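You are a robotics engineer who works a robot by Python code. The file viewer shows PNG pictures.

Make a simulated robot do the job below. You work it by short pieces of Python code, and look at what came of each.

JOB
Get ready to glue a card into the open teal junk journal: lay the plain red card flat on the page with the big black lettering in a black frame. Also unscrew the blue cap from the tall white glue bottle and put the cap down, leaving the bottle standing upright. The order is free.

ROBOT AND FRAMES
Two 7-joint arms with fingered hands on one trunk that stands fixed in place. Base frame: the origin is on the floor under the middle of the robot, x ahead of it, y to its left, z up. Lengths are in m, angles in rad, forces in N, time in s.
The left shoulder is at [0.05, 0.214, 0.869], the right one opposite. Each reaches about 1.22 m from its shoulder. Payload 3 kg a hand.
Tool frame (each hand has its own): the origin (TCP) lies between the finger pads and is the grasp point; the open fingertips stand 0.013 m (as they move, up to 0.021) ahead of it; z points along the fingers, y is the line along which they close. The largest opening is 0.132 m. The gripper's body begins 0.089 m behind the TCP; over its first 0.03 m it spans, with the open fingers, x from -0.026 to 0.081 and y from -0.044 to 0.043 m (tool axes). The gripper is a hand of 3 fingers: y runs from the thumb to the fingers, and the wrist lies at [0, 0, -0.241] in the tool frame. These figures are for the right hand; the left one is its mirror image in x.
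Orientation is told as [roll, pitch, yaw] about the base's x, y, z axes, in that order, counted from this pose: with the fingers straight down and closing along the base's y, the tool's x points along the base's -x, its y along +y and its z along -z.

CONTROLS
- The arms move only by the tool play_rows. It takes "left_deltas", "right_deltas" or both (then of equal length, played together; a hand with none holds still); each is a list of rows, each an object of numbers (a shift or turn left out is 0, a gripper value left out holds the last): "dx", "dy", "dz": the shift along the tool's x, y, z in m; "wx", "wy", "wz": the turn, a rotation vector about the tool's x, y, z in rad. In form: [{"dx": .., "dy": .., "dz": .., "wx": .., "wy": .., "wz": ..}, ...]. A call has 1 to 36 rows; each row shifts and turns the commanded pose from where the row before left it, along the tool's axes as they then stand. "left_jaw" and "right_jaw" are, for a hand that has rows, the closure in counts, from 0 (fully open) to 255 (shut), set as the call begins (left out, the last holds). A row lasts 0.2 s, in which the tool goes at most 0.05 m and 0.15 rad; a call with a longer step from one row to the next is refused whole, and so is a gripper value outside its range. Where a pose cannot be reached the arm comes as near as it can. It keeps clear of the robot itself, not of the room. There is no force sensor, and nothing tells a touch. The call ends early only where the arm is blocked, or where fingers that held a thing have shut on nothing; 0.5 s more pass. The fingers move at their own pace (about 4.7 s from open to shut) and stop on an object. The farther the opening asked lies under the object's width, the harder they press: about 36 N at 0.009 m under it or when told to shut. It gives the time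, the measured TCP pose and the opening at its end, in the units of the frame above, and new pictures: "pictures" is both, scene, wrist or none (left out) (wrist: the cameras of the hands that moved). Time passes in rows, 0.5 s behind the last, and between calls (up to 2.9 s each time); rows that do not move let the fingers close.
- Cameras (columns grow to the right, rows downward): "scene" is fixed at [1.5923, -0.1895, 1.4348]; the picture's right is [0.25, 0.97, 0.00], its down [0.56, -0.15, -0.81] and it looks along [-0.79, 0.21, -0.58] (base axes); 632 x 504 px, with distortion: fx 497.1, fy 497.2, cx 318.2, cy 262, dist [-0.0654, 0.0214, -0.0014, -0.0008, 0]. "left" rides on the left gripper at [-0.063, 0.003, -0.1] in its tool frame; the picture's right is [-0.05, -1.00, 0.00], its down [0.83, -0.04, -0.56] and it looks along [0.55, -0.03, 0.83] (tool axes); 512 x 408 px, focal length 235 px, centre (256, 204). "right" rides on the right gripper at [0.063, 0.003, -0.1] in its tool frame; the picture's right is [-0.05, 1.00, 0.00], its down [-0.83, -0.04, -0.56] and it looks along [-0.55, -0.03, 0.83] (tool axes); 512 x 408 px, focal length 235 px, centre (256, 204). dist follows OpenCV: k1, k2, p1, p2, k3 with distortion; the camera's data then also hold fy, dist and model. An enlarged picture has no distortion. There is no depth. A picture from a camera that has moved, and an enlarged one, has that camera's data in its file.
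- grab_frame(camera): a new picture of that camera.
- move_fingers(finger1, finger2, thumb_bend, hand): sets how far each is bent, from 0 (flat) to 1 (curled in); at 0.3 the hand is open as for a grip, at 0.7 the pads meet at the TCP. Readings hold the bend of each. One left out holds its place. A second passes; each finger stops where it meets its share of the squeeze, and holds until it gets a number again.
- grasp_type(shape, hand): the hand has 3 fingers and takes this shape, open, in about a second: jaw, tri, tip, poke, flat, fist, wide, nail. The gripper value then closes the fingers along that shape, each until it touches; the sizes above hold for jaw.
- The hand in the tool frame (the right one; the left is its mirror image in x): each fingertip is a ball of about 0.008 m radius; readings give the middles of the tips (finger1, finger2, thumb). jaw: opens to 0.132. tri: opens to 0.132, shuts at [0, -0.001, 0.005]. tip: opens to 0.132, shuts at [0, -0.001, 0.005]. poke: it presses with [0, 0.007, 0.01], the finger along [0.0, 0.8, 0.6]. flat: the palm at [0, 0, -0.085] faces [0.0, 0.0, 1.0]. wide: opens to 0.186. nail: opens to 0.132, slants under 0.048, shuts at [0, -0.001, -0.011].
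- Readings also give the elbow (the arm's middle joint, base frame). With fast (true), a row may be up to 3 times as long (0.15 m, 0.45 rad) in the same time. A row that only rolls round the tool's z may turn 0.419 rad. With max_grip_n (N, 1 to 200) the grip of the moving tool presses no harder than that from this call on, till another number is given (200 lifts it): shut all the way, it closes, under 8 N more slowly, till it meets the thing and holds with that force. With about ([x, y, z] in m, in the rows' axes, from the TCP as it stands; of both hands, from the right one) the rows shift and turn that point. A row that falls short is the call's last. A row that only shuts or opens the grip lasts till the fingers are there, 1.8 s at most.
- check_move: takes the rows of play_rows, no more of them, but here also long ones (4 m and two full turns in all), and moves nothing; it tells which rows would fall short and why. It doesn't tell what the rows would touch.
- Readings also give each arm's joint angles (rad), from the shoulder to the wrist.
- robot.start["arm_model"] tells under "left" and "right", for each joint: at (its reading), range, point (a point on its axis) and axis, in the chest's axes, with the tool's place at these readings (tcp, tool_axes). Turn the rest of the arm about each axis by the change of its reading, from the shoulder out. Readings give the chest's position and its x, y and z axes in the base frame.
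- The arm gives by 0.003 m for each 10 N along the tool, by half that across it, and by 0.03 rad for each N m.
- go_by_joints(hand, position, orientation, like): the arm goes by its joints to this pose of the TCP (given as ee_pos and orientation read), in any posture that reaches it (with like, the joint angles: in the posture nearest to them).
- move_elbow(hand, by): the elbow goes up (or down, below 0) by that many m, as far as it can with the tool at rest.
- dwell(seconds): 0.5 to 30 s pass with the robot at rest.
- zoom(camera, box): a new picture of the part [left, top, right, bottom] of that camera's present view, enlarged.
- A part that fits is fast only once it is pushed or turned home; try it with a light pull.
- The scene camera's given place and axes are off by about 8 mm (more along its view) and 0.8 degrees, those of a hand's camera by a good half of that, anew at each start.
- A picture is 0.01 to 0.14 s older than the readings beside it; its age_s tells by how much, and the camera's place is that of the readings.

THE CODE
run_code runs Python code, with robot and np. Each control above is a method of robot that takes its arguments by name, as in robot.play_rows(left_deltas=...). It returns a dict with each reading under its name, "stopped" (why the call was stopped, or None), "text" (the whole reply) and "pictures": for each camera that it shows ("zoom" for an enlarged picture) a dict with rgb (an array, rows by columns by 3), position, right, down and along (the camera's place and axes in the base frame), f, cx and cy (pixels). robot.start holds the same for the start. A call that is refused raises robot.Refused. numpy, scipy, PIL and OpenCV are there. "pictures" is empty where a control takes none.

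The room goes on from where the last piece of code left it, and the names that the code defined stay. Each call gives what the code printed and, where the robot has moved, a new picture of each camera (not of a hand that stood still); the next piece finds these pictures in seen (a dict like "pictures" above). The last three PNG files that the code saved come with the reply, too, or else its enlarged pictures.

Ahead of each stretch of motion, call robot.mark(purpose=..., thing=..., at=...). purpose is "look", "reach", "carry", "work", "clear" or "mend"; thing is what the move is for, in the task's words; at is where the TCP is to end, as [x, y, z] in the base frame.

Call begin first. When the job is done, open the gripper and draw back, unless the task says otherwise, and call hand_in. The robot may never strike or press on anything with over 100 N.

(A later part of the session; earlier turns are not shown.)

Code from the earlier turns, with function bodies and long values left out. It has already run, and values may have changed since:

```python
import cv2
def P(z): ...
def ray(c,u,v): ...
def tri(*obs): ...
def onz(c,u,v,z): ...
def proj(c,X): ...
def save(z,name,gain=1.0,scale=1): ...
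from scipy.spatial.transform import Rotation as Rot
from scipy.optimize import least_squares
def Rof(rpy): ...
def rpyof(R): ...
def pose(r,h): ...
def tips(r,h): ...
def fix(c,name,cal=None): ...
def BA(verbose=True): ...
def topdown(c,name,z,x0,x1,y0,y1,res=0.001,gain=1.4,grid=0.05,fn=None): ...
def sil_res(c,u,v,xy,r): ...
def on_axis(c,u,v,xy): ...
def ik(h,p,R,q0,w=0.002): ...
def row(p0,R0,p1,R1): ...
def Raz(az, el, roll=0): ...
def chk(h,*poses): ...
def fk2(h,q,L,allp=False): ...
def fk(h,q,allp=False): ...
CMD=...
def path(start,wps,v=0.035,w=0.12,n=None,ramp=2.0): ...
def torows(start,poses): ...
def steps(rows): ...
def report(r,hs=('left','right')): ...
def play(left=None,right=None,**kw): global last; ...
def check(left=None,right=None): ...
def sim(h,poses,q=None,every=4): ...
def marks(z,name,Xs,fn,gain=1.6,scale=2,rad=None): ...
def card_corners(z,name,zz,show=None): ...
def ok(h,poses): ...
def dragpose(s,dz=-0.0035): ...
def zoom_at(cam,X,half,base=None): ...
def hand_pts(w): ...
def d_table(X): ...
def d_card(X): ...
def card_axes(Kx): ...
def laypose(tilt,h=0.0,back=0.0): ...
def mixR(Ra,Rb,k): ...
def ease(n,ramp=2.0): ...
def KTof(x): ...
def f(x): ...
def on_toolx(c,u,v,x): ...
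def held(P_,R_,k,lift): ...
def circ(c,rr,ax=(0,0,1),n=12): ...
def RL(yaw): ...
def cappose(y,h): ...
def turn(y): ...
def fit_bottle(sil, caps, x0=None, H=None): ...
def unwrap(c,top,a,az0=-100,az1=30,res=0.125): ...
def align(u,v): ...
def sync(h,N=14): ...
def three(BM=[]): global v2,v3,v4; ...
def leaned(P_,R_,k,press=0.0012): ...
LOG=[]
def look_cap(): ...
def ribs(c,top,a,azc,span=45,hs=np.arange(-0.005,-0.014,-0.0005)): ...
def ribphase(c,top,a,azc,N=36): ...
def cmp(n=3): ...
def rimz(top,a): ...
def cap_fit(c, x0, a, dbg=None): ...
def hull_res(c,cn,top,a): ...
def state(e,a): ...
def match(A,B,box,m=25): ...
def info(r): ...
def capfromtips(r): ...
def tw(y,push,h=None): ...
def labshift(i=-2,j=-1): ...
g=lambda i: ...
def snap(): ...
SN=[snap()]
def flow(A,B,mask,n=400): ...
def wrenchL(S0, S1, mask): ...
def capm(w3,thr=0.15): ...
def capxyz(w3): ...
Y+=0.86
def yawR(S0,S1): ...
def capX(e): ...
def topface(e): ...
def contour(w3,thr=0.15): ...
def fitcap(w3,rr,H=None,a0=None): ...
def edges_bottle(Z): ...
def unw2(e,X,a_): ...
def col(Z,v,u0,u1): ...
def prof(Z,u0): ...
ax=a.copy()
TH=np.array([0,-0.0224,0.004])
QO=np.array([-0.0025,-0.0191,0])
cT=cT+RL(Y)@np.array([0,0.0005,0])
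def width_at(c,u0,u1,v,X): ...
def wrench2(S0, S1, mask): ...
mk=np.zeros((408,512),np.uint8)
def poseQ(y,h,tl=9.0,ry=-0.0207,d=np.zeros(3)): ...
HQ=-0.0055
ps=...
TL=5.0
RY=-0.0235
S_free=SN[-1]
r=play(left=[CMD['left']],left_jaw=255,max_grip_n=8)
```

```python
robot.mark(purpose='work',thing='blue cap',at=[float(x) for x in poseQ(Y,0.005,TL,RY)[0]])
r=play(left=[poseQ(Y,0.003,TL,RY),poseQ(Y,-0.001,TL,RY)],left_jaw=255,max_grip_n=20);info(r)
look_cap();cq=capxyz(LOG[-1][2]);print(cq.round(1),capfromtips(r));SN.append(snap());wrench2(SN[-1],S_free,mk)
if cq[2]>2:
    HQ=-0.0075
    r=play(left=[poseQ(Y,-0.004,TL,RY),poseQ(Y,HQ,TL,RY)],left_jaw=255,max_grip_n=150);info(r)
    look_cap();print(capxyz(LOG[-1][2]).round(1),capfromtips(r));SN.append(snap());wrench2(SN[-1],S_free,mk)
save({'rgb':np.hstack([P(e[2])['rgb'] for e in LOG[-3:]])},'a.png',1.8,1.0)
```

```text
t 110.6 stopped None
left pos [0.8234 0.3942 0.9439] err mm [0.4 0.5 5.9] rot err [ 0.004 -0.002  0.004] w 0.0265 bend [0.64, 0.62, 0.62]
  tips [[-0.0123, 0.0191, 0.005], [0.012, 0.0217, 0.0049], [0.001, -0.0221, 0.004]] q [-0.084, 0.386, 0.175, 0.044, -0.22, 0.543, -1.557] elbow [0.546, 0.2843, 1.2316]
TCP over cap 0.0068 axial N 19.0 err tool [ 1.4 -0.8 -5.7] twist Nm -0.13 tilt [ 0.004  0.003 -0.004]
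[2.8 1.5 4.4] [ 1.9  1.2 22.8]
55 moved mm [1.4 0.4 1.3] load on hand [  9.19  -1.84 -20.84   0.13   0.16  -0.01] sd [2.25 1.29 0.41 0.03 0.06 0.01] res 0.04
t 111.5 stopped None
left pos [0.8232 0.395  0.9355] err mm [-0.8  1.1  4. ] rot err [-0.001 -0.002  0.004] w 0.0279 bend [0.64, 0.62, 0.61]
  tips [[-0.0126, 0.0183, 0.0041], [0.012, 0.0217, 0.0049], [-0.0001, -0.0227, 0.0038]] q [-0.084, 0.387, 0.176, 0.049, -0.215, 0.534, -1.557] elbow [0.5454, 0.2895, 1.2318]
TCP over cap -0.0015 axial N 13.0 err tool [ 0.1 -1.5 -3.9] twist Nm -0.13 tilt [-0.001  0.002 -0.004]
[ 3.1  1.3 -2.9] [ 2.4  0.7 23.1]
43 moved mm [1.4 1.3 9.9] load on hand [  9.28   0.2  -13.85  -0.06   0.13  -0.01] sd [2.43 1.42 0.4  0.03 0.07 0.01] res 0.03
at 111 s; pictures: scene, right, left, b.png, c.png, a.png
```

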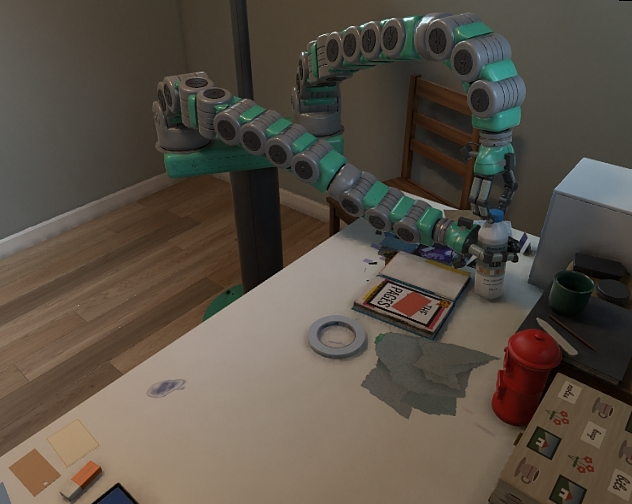

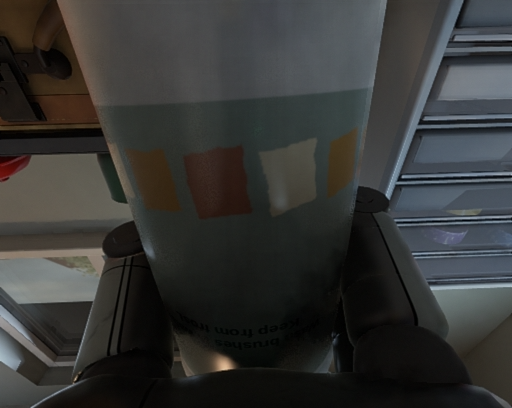

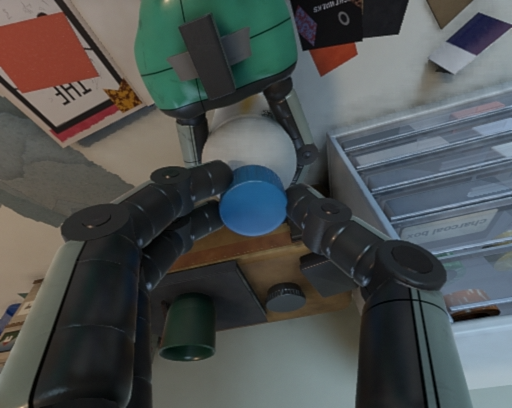

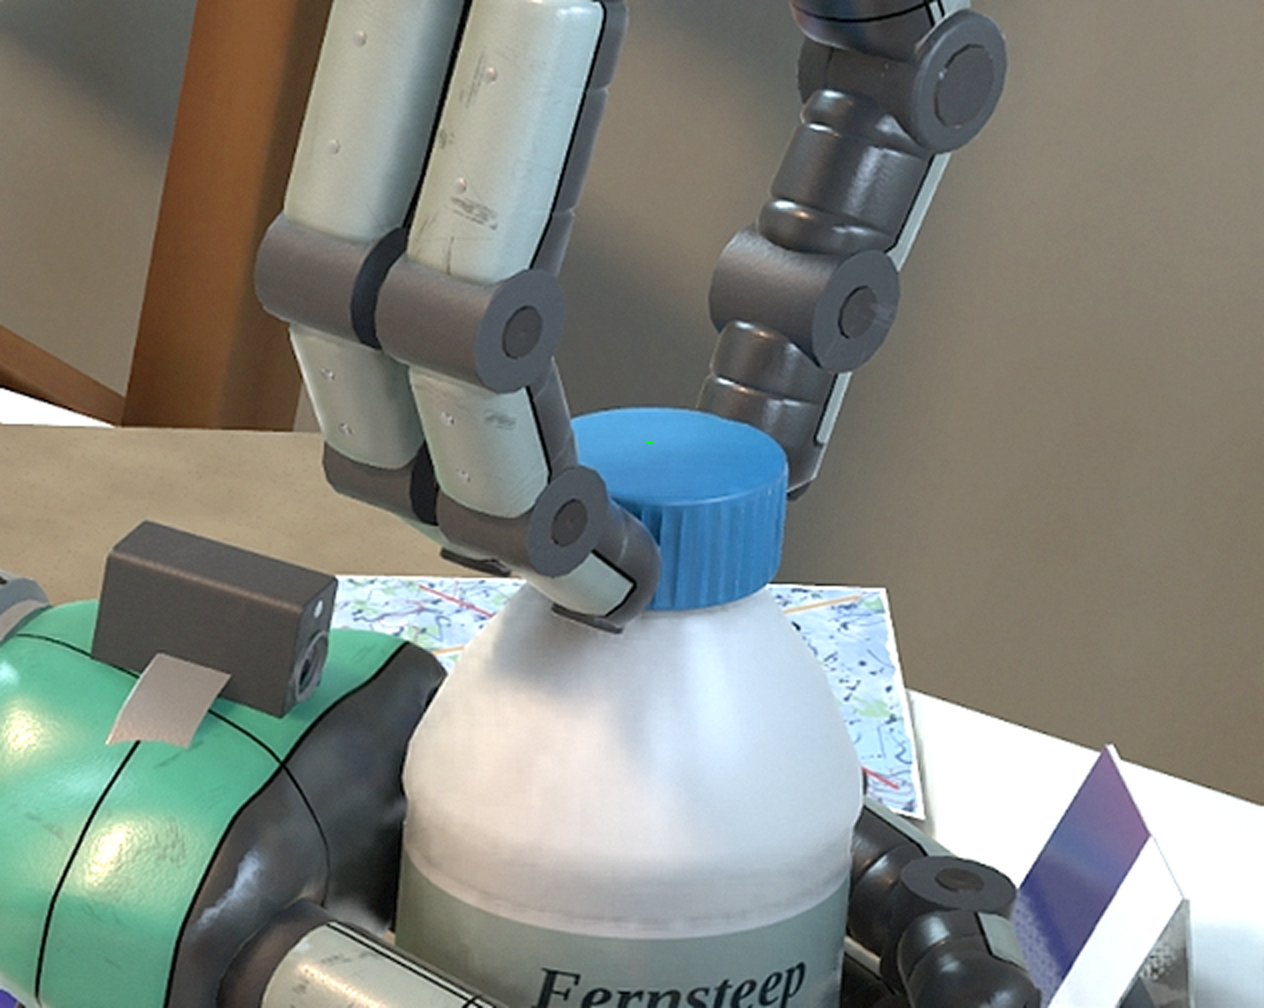

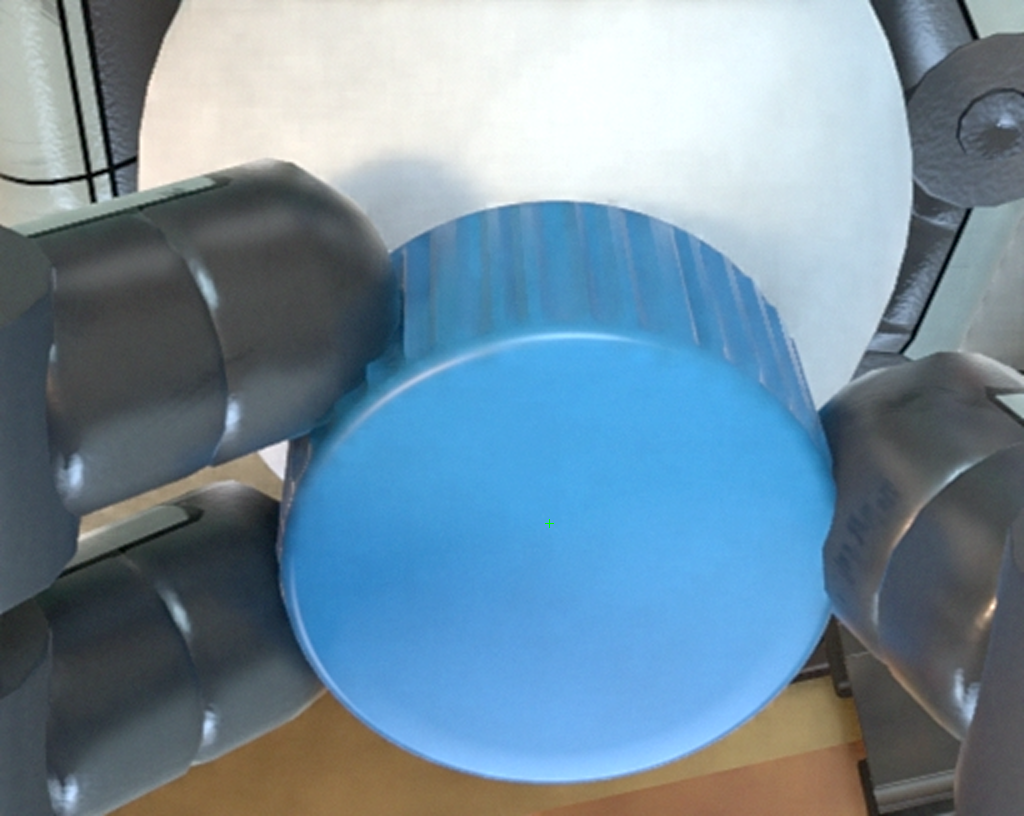

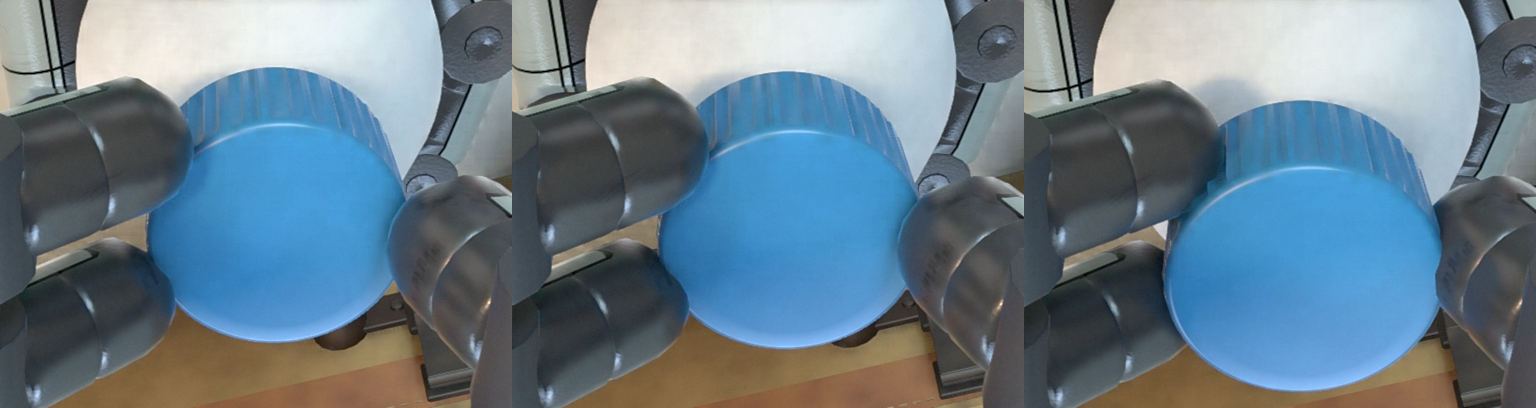

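```python
def fpos(i,j=None):
    A=P(LOG[-2 if j is None else j][2])['rgb'];B=P(LOG[i][2])['rgb']
    return np.array([match(A,B,b,22)[0] for b in ((60,95,135,230),(55,255,120,380),(432,215,490,350))]).round(1)
r=play(left=[CMD['left']],left_jaw=255,max_grip_n=200);info(r);print(r['text'][:200])
look_cap();print(capxyz(LOG[-1][2]).round(1),capfromtips(r),'finger shifts px',fpos(-1));SN.append(snap());wrench2(SN[-1],S_free,mk)
```

```text
t 112.2 stopped None
left pos [0.8231 0.3951 0.9353] err mm [-0.9  1.2  3.8] rot err [-0.003 -0.004  0.003] w 0.0271 bend [0.64, 0.62, 0.61]
  tips [[-0.0126, 0.0183, 0.0041], [0.012, 0.0217, 0.0049], [0.0009, -0.0224, 0.0041]] q [-0.084, 0.387, 0.178, 0.049, -0.213, 0.534, -1.557] elbow [0.5487, 0.2896, 1.2293]
TCP over cap -0.0016 axial N 13.0 err tool [ 0.  -1.6 -3.7] twist Nm -0.13 tilt [-0.003  0.003 -0.004]
time_s: 112.2
left_ee_pos: [0.8231, 0.3951, 0.9353]
left_orientation: [-0.069, 0.159, -2.855]
left_gripper_width: 0.0271
left_shape: jaw
left_bend: [0.64, 0.62, 0.61]
left_fingertips: [[-0.0126, 0.018
[ 3.1  1.4 -3.1] [ 2.3  0.9 22.9] finger shifts px [ 2.3  1.6 -3.8]
43 moved mm [ 1.5  1.1 10.2] load on hand [  9.78  -0.91 -12.9   -0.12   0.1   -0.03] sd [2.61 1.44 0.41 0.03 0.07 0.01] res 0.04
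at 112 s; pictures: scene, b.png, c.png
```

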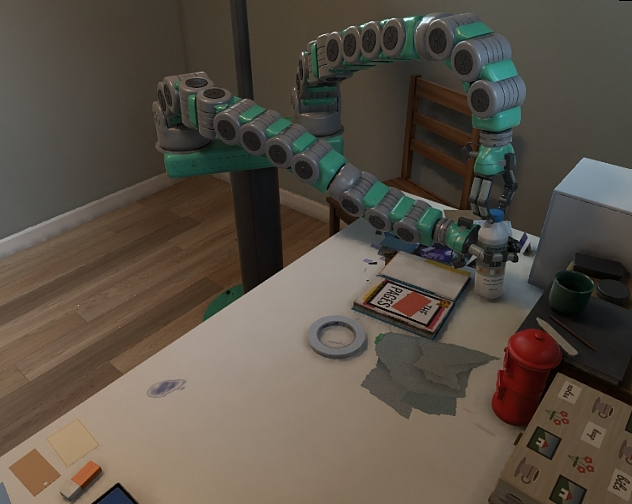

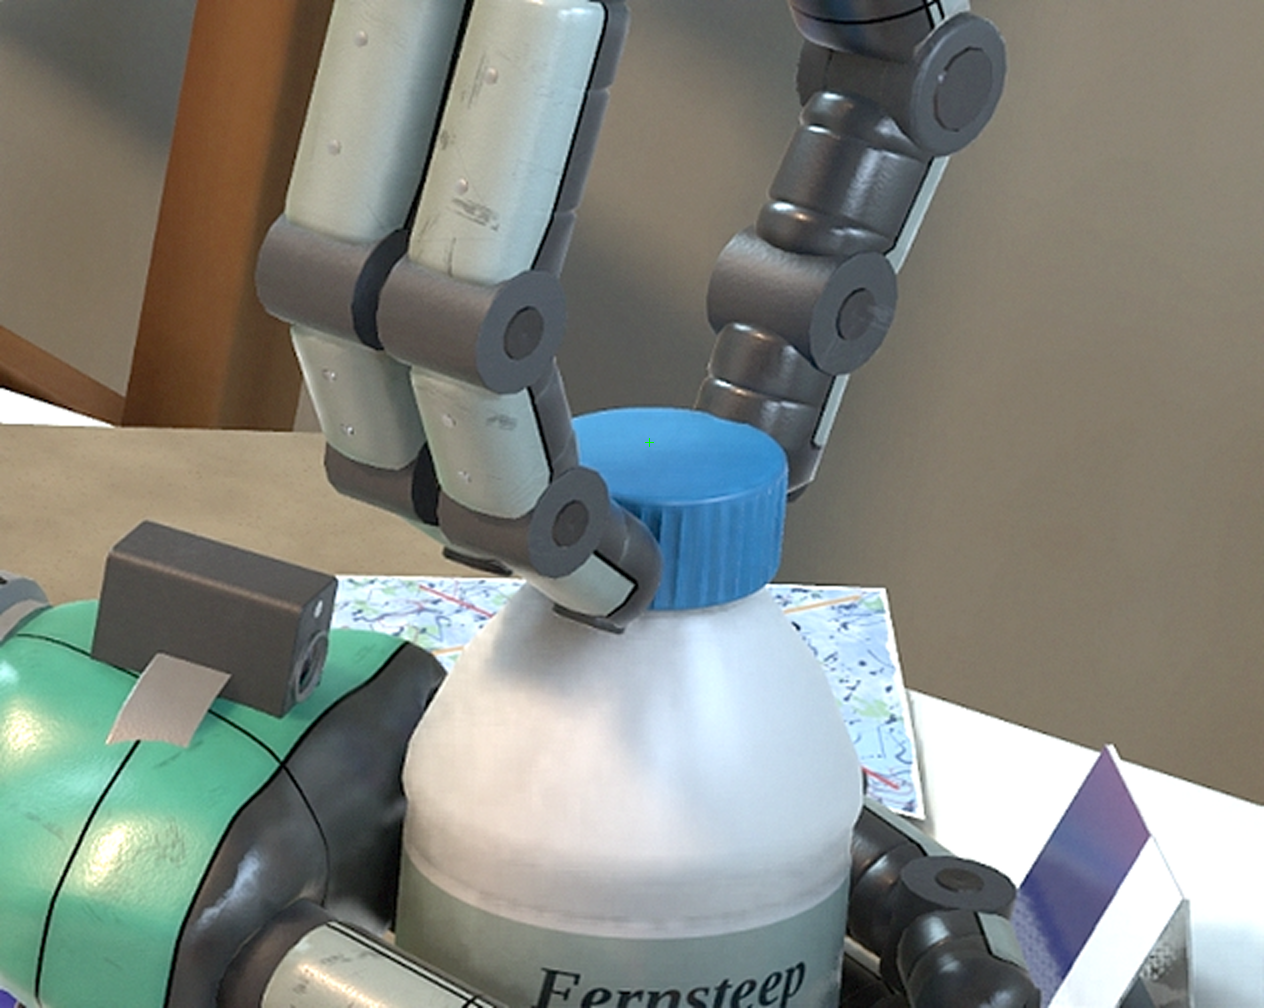

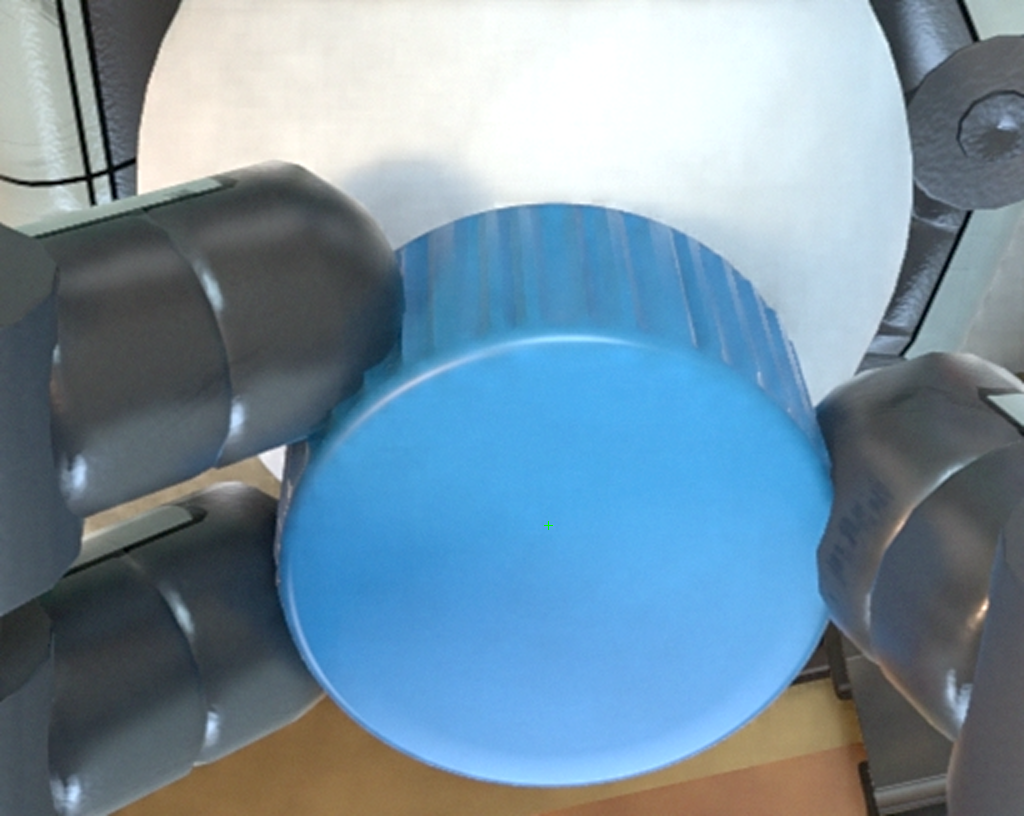

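```python
r=robot.dwell(seconds=1.5);last=r;report(r,['left']);info(r)
look_cap();print(capxyz(LOG[-1][2]).round(1),capfromtips(r),'finger shifts px',fpos(-1));SN.append(snap());wrench2(SN[-1],S_free,mk)
for i in range(-5,0): print(LOG[i-1][0]['time_s'],'->',LOG[i][0]['time_s'],fpos(i,i-1))
for i in range(1,5): print(LOG[i-1][0]['time_s'],'->',LOG[i][0]['time_s'],fpos(i,i-1))
```

```text
t 113.7 stopped None
left pos [0.8247 0.3935 0.9346] err mm [ 0.7 -0.4  3.1] rot err [-0.006 -0.004  0.003] w 0.027 bend [0.65, 0.63, 0.62]
  tips [[-0.0121, 0.0165, 0.0044], [0.012, 0.0217, 0.0049], [-0.0005, -0.0209, 0.0024]] q [-0.084, 0.387, 0.178, 0.049, -0.211, 0.534, -1.557] elbow [0.5487, 0.2896, 1.2293]
TCP over cap -0.0025 axial N 10.0 err tool [ 1.   0.4 -3. ] twist Nm -0.13 tilt [-0.006  0.002 -0.004]
[ 3.3  1.8 -3.4] [ 3.8  1.2 22. ] finger shifts px [ 3.4  0.4 -6.6]
48 moved mm [ 1.1  1.3 10.4] load on hand [  7.27   0.17 -12.2   -0.18   0.14  -0.08] sd [2.2  1.35 0.4  0.03 0.06 0.01] res 0.04
108.6 -> 109.7 [20.4  7.4 -0.8]
109.7 -> 110.6 [ 3.6  1.3 -0.4]
110.6 -> 111.5 [ 0.7 -0.8  7.4]
111.5 -> 112.2 [ 2.3  1.6 -3.8]
112.2 -> 113.7 [ 3.4  0.4 -6.6]
73.1 -> 74.7 [-0.6 -1.4 -3.4]
74.7 -> 75.4 [-0.6  2.6  1.2]
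75.4 -> 75.9 [-2.3 10.4 -0.4]
75.9 -> 76.4 [0.4 3.6 0.3]
at 114 s; pictures: scene, b.png, c.png
```

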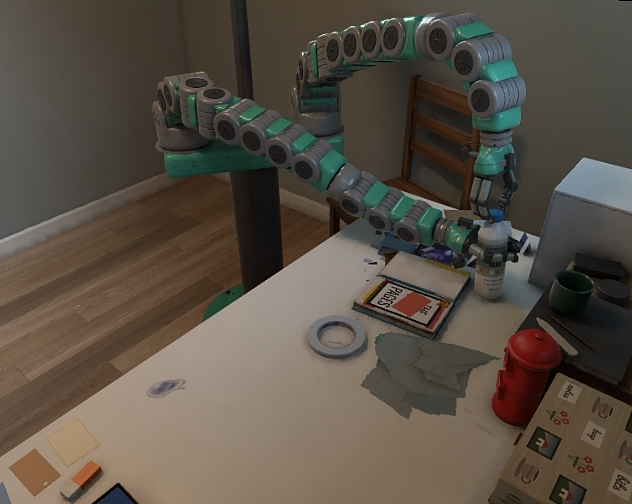

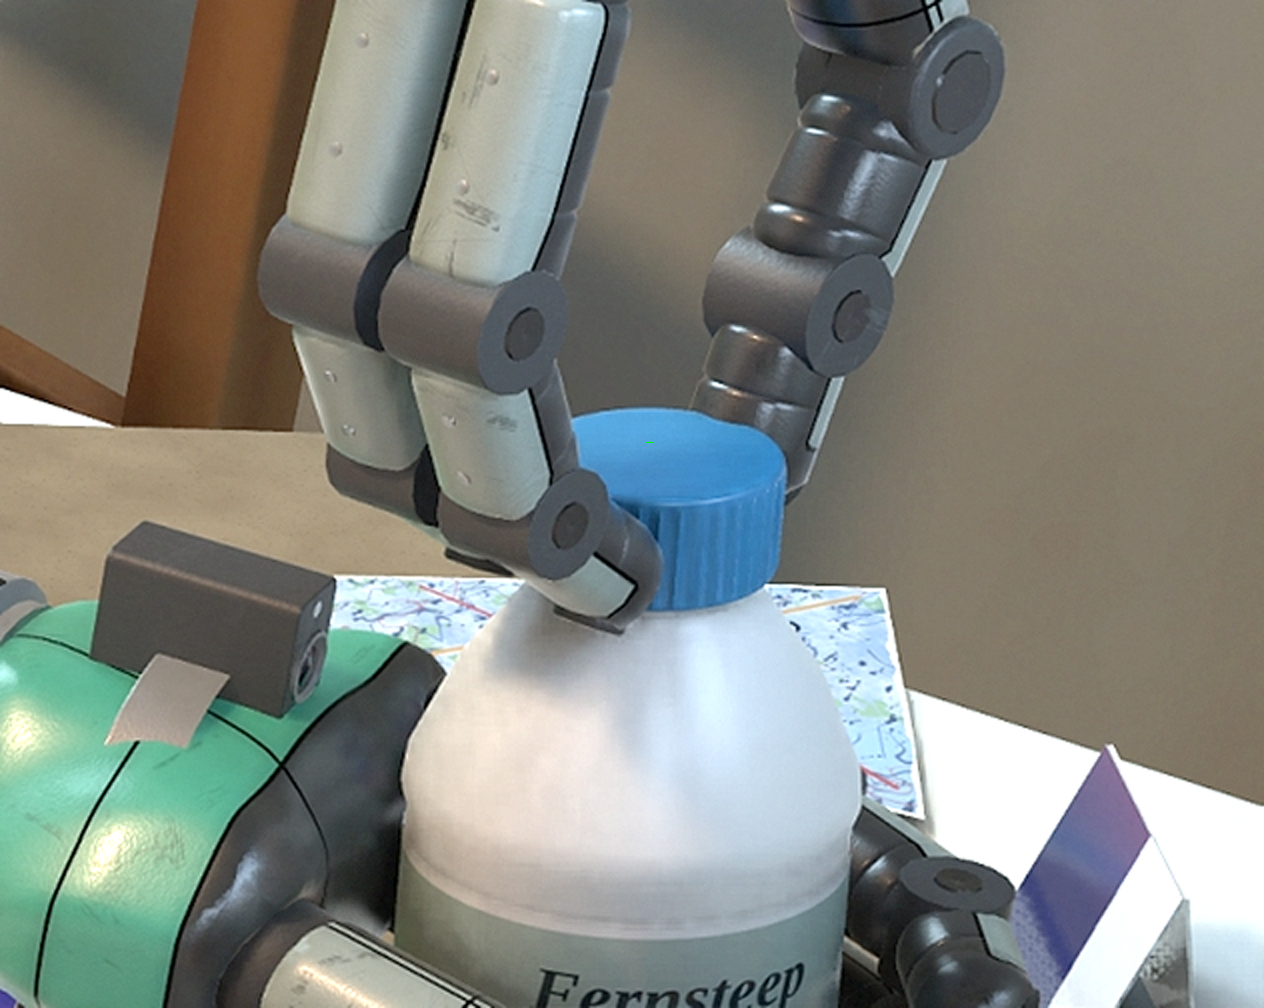

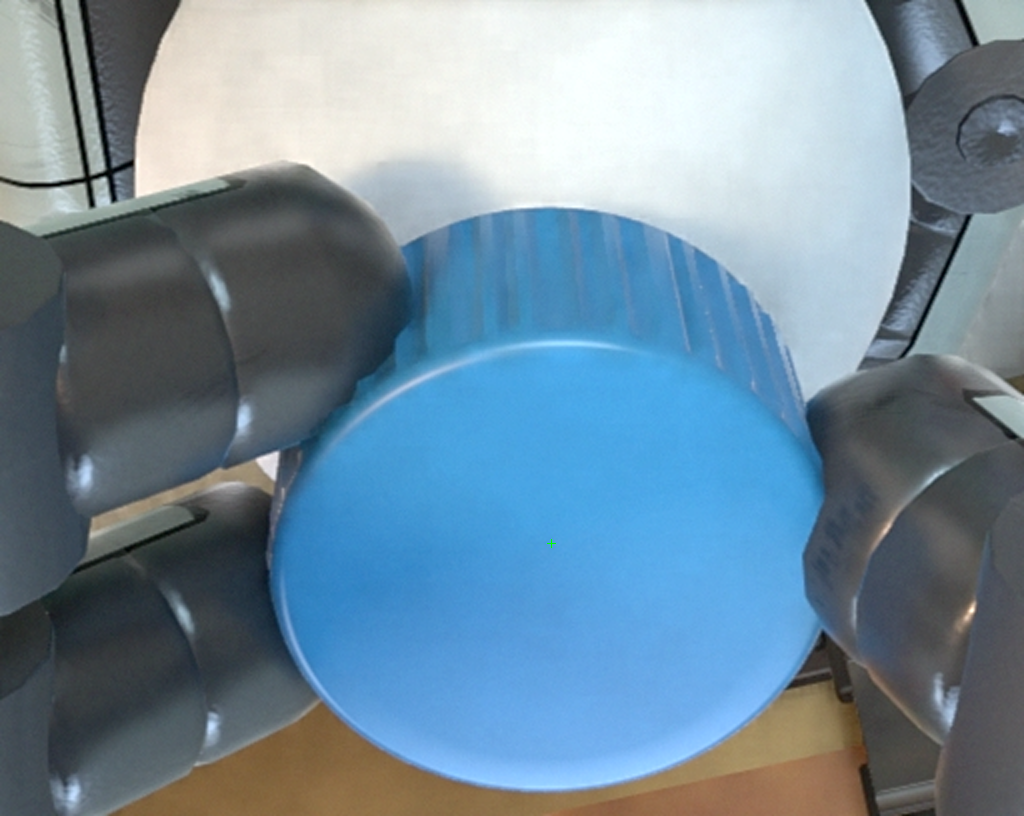

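```python
for i in range(3):
    r=robot.dwell(seconds=1.5);last=r;print(r['time_s'],r['left_gripper_width'],r['left_fingertips'])
    look_cap();fp=fpos(-1);print(capxyz(LOG[-1][2]).round(1),capfromtips(r),'finger shifts px',fp)
    if (fp[0]+fp[1])/2-fp[2]<2: break
SN.append(snap());wrench2(SN[-1],S_free,mk)
for j in (0,1,16,17): print('against',LOG[j][0]['time_s'],fpos(-1,j))
```

```text
115.2 0.027 [[-0.0121, 0.0165, 0.0044], [0.012, 0.0217, 0.0049], [-0.0005, -0.0209, 0.0024]]
[ 3.4  2.  -3.6] [ 3.8  1.2 22. ] finger shifts px [ 0.4 -0.6 -3.4]
116.7 0.027 [[-0.0121, 0.0165, 0.0044], [0.012, 0.0217, 0.0049], [-0.0005, -0.0209, 0.0024]]
[ 3.4  2.  -3.6] [ 3.8  1.2 22. ] finger shifts px [ 0.2 -0.1 -0.2]
49 moved mm [ 1.2  1.2 10.6] load on hand [  7.94  -0.28 -11.34  -0.27   0.11  -0.1 ] sd [2.27 1.43 0.43 0.03 0.06 0.01] res 0.04
against 73.1 [ 15.4 -17.2   6.6]
against 74.7 [18.3  8.8  7.4]
against 100.1 [ 9.6 -8.6  1.4]
against 101.0 [-21.4   5.4   8.7]
at 117 s; pictures: scene, b.png, c.png
```

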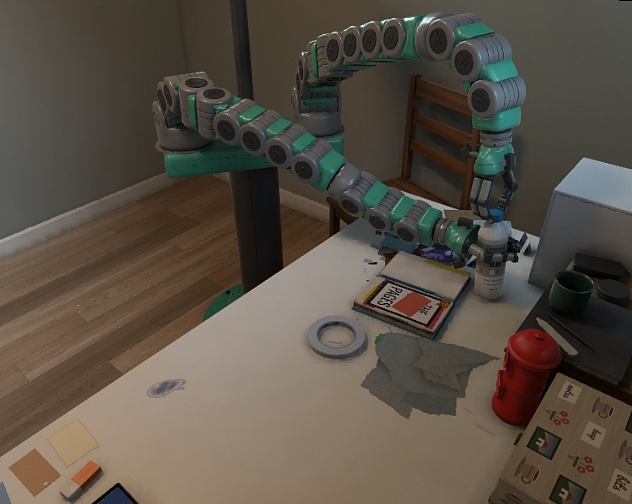

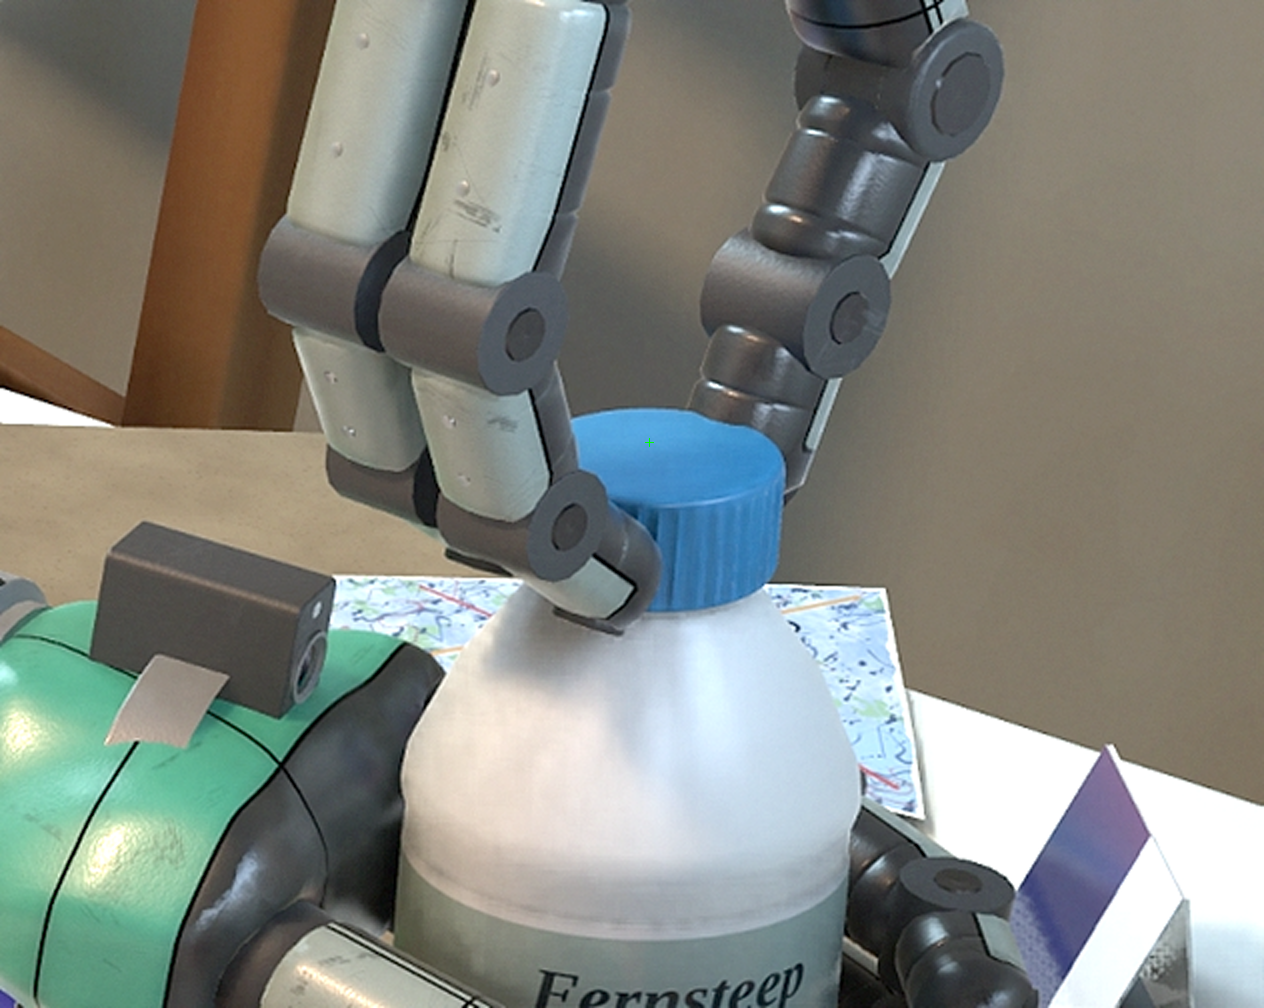

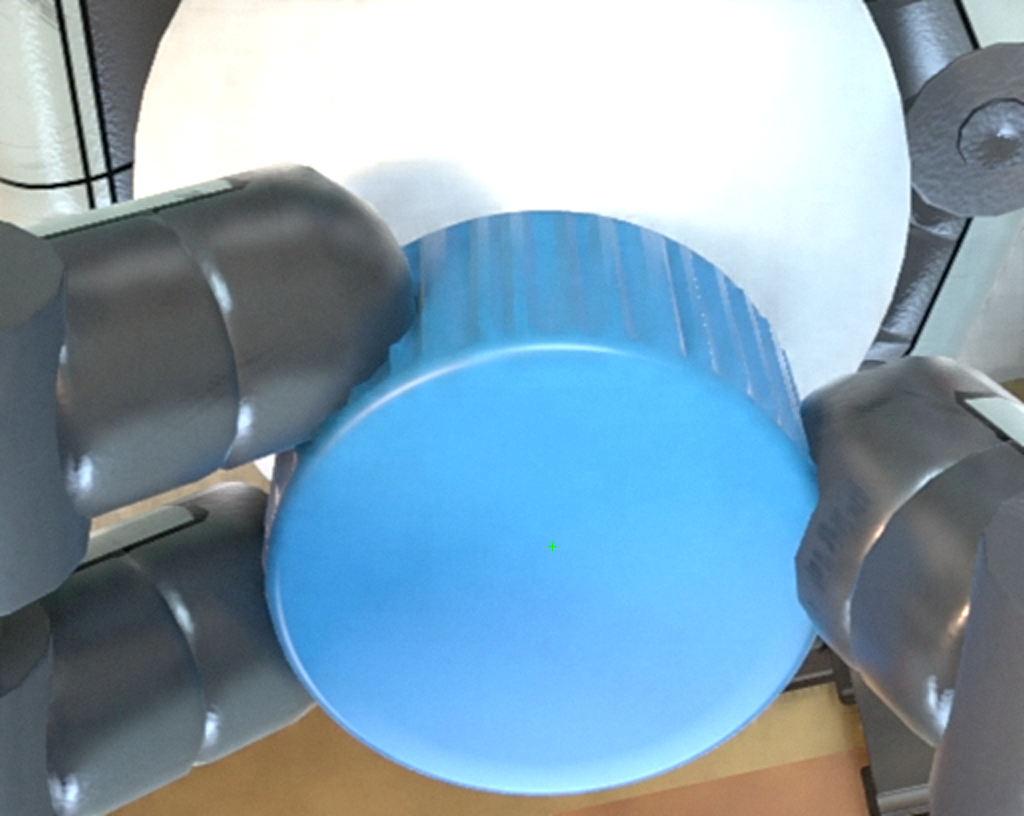

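```python
QO[0]=0.0012;TL=0.0;RY=-0.0243;H0=0.0069
robot.mark(purpose='mend',thing='blue cap',at=[float(x) for x in poseQ(Y,H0,TL,RY)[0]])
ps=[CMD['left']]*2+path(CMD['left'],[poseQ(Y,H0,TL,RY)],n=3,ramp=1.0)
r=play(left=ps,left_jaw=192);info(r)
look_cap();print(capxyz(LOG[-1][2]).round(1));SN.append(snap());S_free=SN[-1]
```

```text
t 118.6 stopped None
left pos [0.8257 0.394  0.9473] err mm [ 1.  -1.5 -1. ] rot err [ 0.003 -0.004  0.001] w 0.0323 bend [0.63, 0.61, 0.6]
  tips [[-0.012, 0.0206, 0.0041], [0.0121, 0.023, 0.0043], [0.0006, -0.0227, 0.0024]] q [-0.07, 0.389, 0.192, 0.035, -0.134, 0.55, -1.607] elbow [0.5414, 0.3082, 1.2311]
TCP over cap 0.0098 axial N -4.0 err tool [0.3 1.7 1.1] twist Nm -0.03 tilt [ 0.001  0.005 -0.001]
[-0.8  0.7  6.1]
at 119 s; pictures: scene, right, left, b.png, c.png
```

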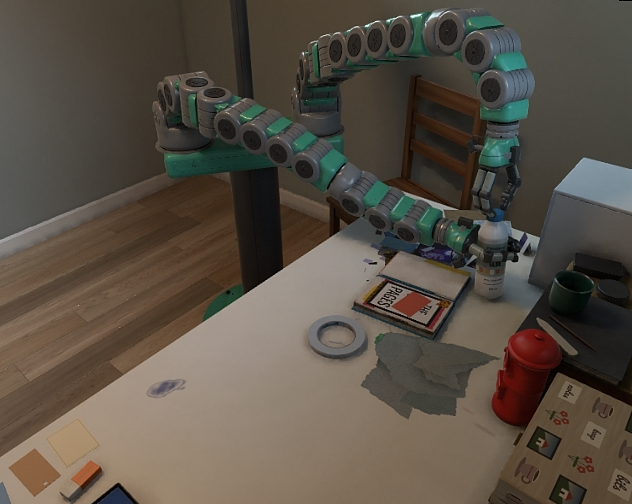

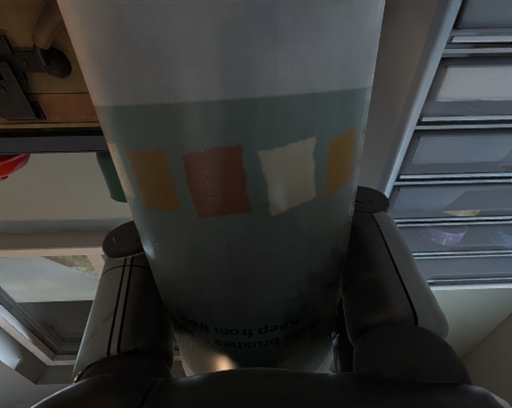

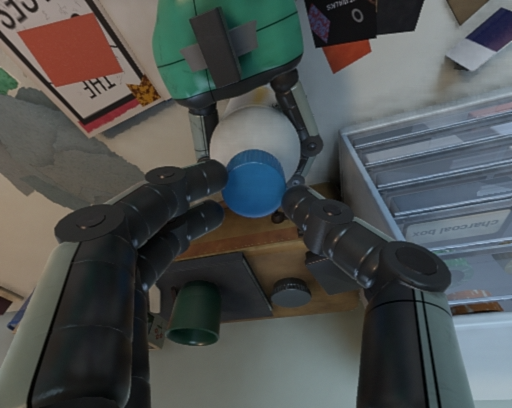

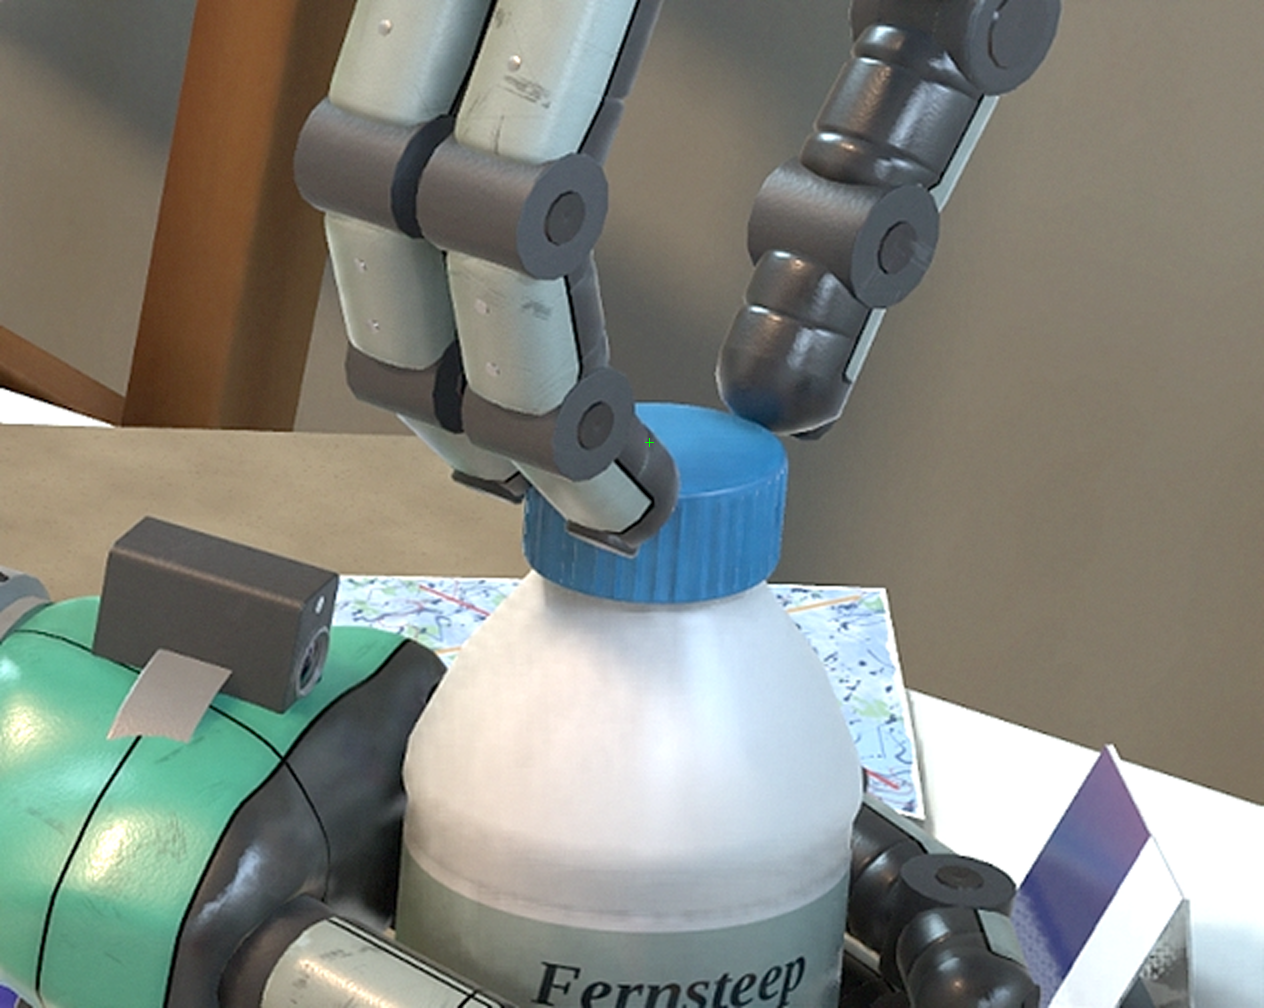

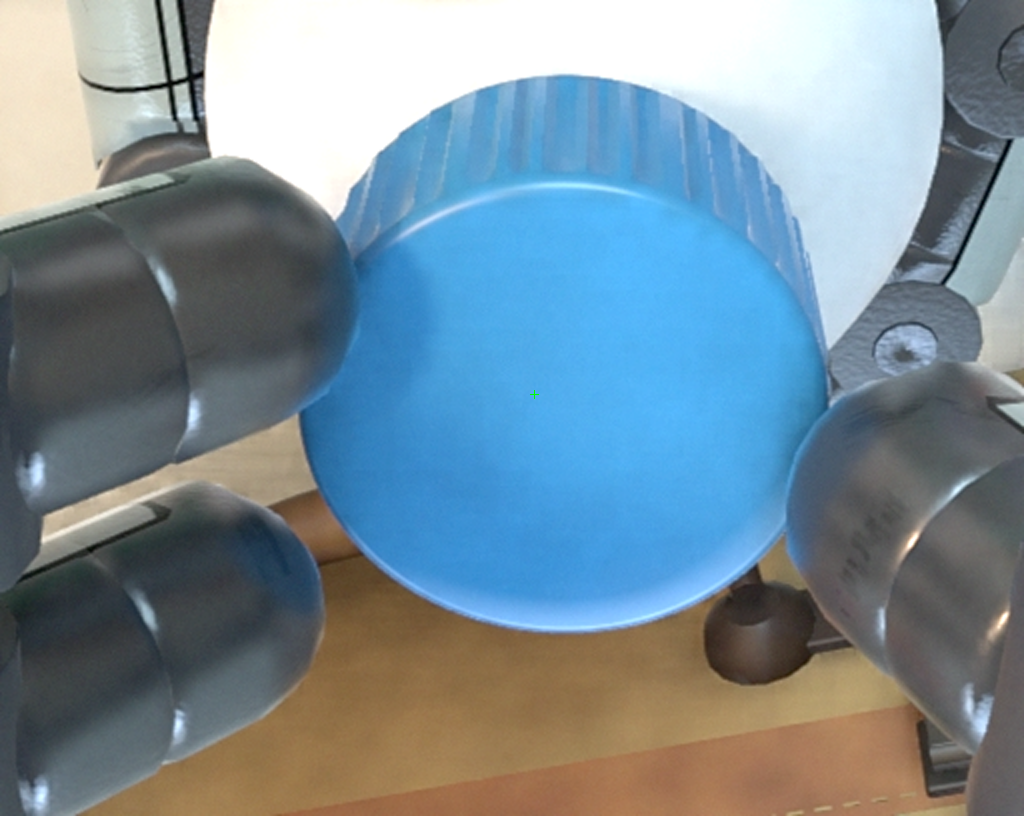

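```python
r=play(left=[CMD['left']],left_jaw=255,max_grip_n=5);info(r)
look_cap();print(capxyz(LOG[-1][2]).round(1),capfromtips(r),fpos(-1));SN.append(snap());wrench2(SN[-1],S_free,mk)
```

```text
t 119.7 stopped None
left pos [0.8258 0.3941 0.9473] err mm [ 1.1 -1.4 -1. ] rot err [ 0.003 -0.004  0.001] w 0.0257 bend [0.63, 0.64, 0.61]
  tips [[-0.0119, 0.02, 0.0052], [0.0121, 0.0181, 0.0047], [-0.0005, -0.023, 0.0034]] q [-0.07, 0.389, 0.192, 0.035, -0.134, 0.55, -1.607] elbow [0.5414, 0.3082, 1.2311]
TCP over cap 0.0098 axial N -4.0 err tool [0.5 1.6 1.1] twist Nm -0.03 tilt [ 0.001  0.005 -0.001]
[-1.2  0.4  6.1] [-1.4  0.  22.6] [ 6.4 -7.7 -2.6]
68 moved mm [ 0.1 -0.  -0.1] load on hand [ 0.81 -0.3  -0.19  0.01  0.02 -0.01] sd [1.34 0.86 0.32 0.02 0.03 0.  ] res 0.03
at 120 s; pictures: scene, left, b.png, c.png
```

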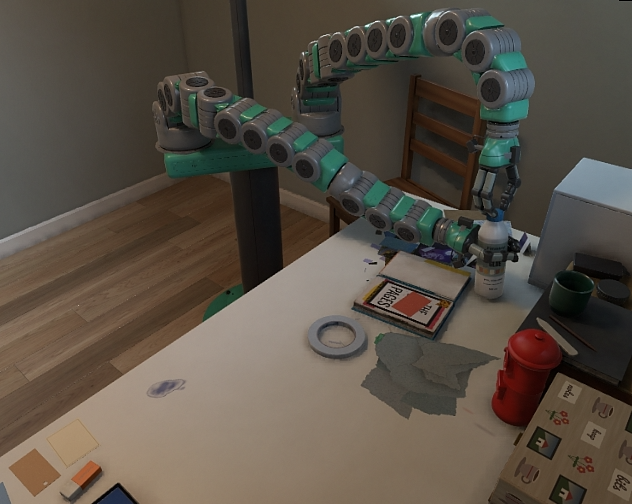

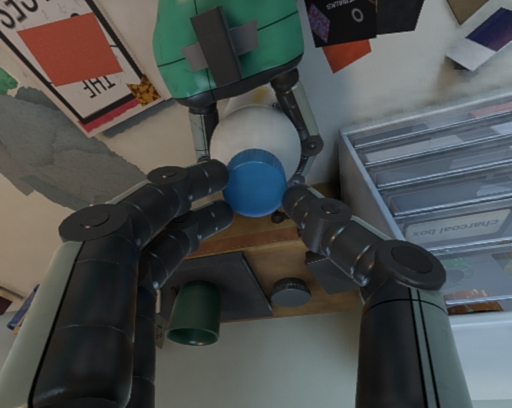

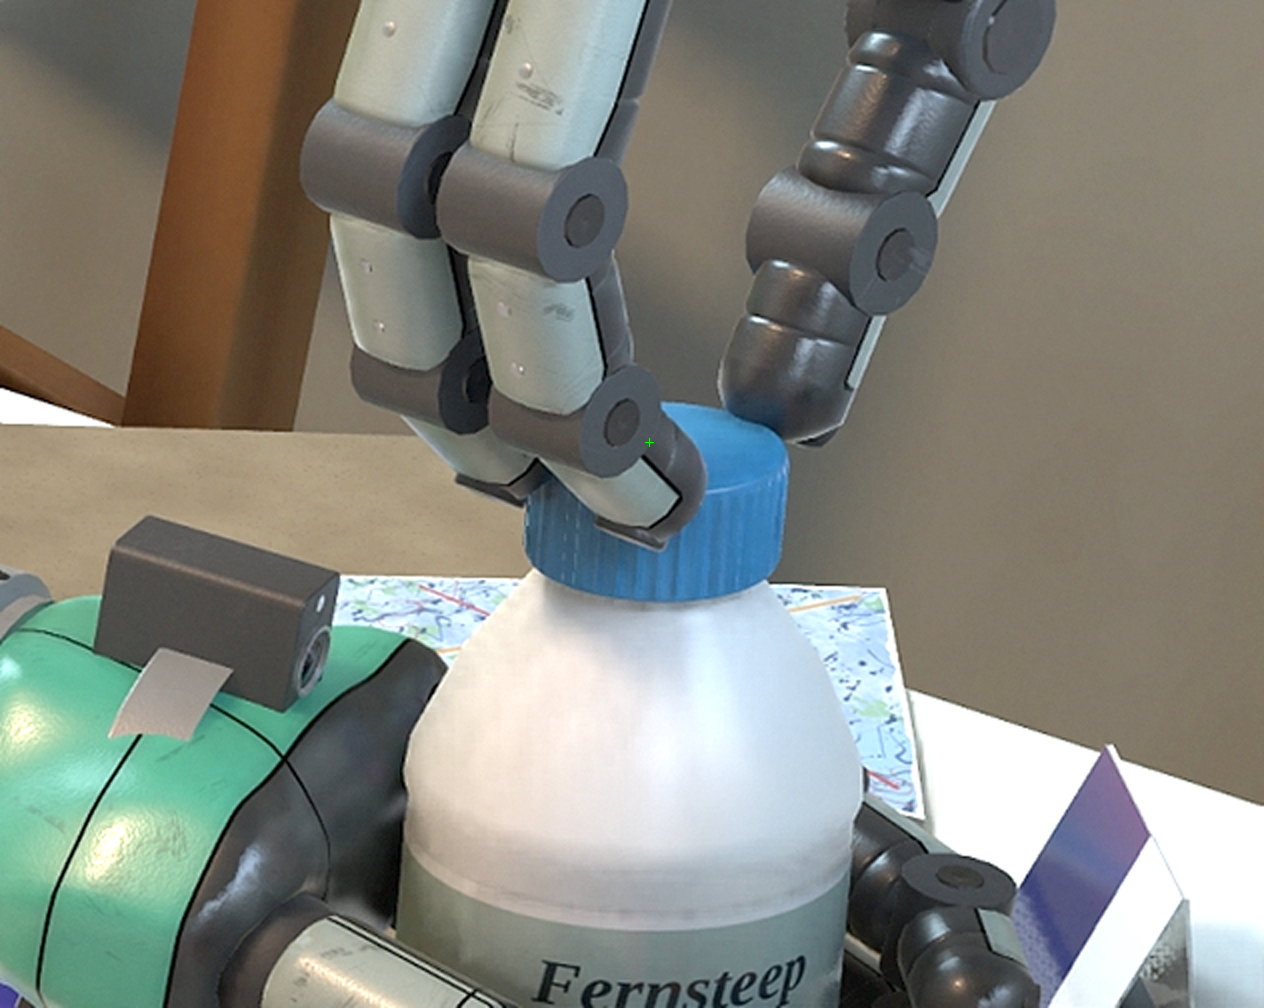

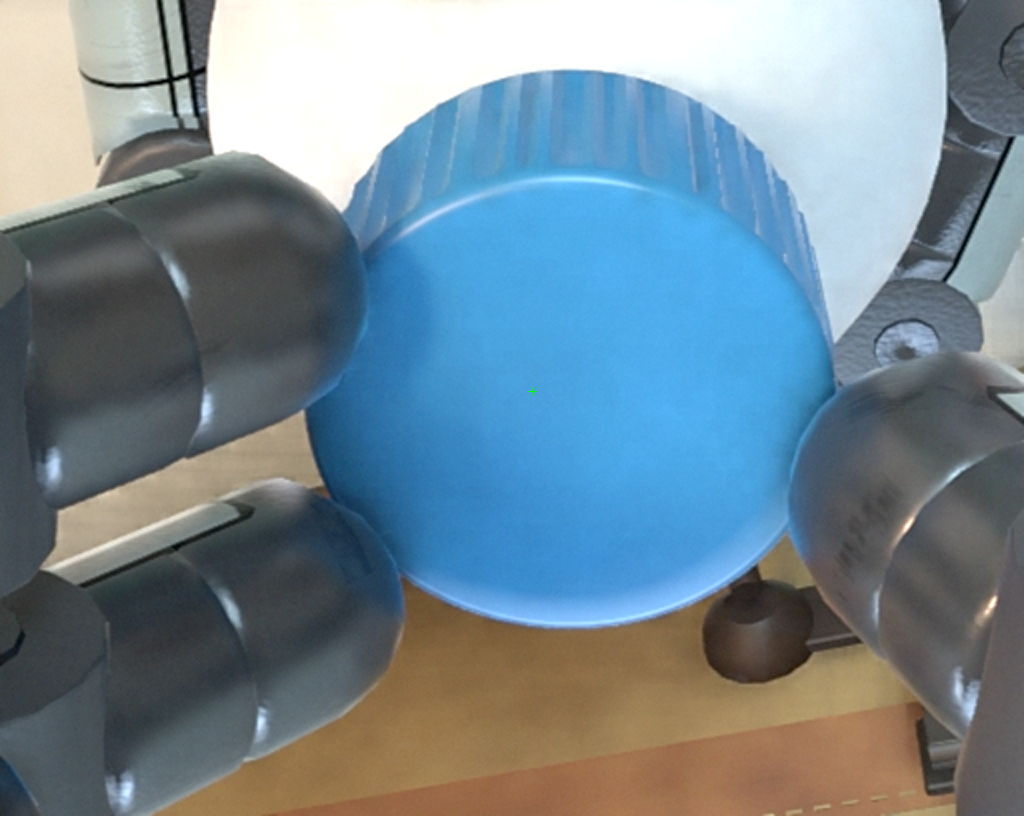

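```python
robot.mark(purpose='work',thing='blue cap',at=[float(x) for x in poseQ(Y,0.005,TL,RY)[0]])
H1=-0.0005
hs=list(np.linspace(H0,H1,16)[1:])+[H1]*9
r=play(left=[poseQ(Y,h,TL,RY) for h in hs],left_jaw=255,max_grip_n=200);info(r)
look_cap();print(capxyz(LOG[-1][2]).round(1),capfromtips(r),fpos(-1));SN.append(snap());wrench2(SN[-1],S_free,mk)
```

```text
t 124.6 stopped None
left pos [0.827  0.3959 0.9457] err mm [1.1 0.2 4.7] rot err [ 0.004 -0.007  0.   ] w 0.0268 bend [0.63, 0.65, 0.61]
  tips [[-0.0119, 0.02, 0.0052], [0.0119, 0.0172, 0.0041], [-0.0004, -0.0222, 0.0032]] q [-0.07, 0.387, 0.192, 0.037, -0.134, 0.546, -1.606] elbow [0.5416, 0.3079, 1.2345]
TCP over cap 0.008 axial N 15.0 err tool [ 1.9  0.2 -4.5] twist Nm 0.01 tilt [0.002 0.008 0.   ]
[-1.4  0.3  4.5] [-2.2  0.3 22. ] [ 2.3  4.3 -2.7]
46 moved mm [ 0.7 -0.   2.1] load on hand [  4.8   -0.15 -17.52  -0.01   0.13  -0.03] sd [2.31 1.6  0.46 0.03 0.06 0.01] res 0.04
at 125 s; pictures: scene, b.png, c.png
```

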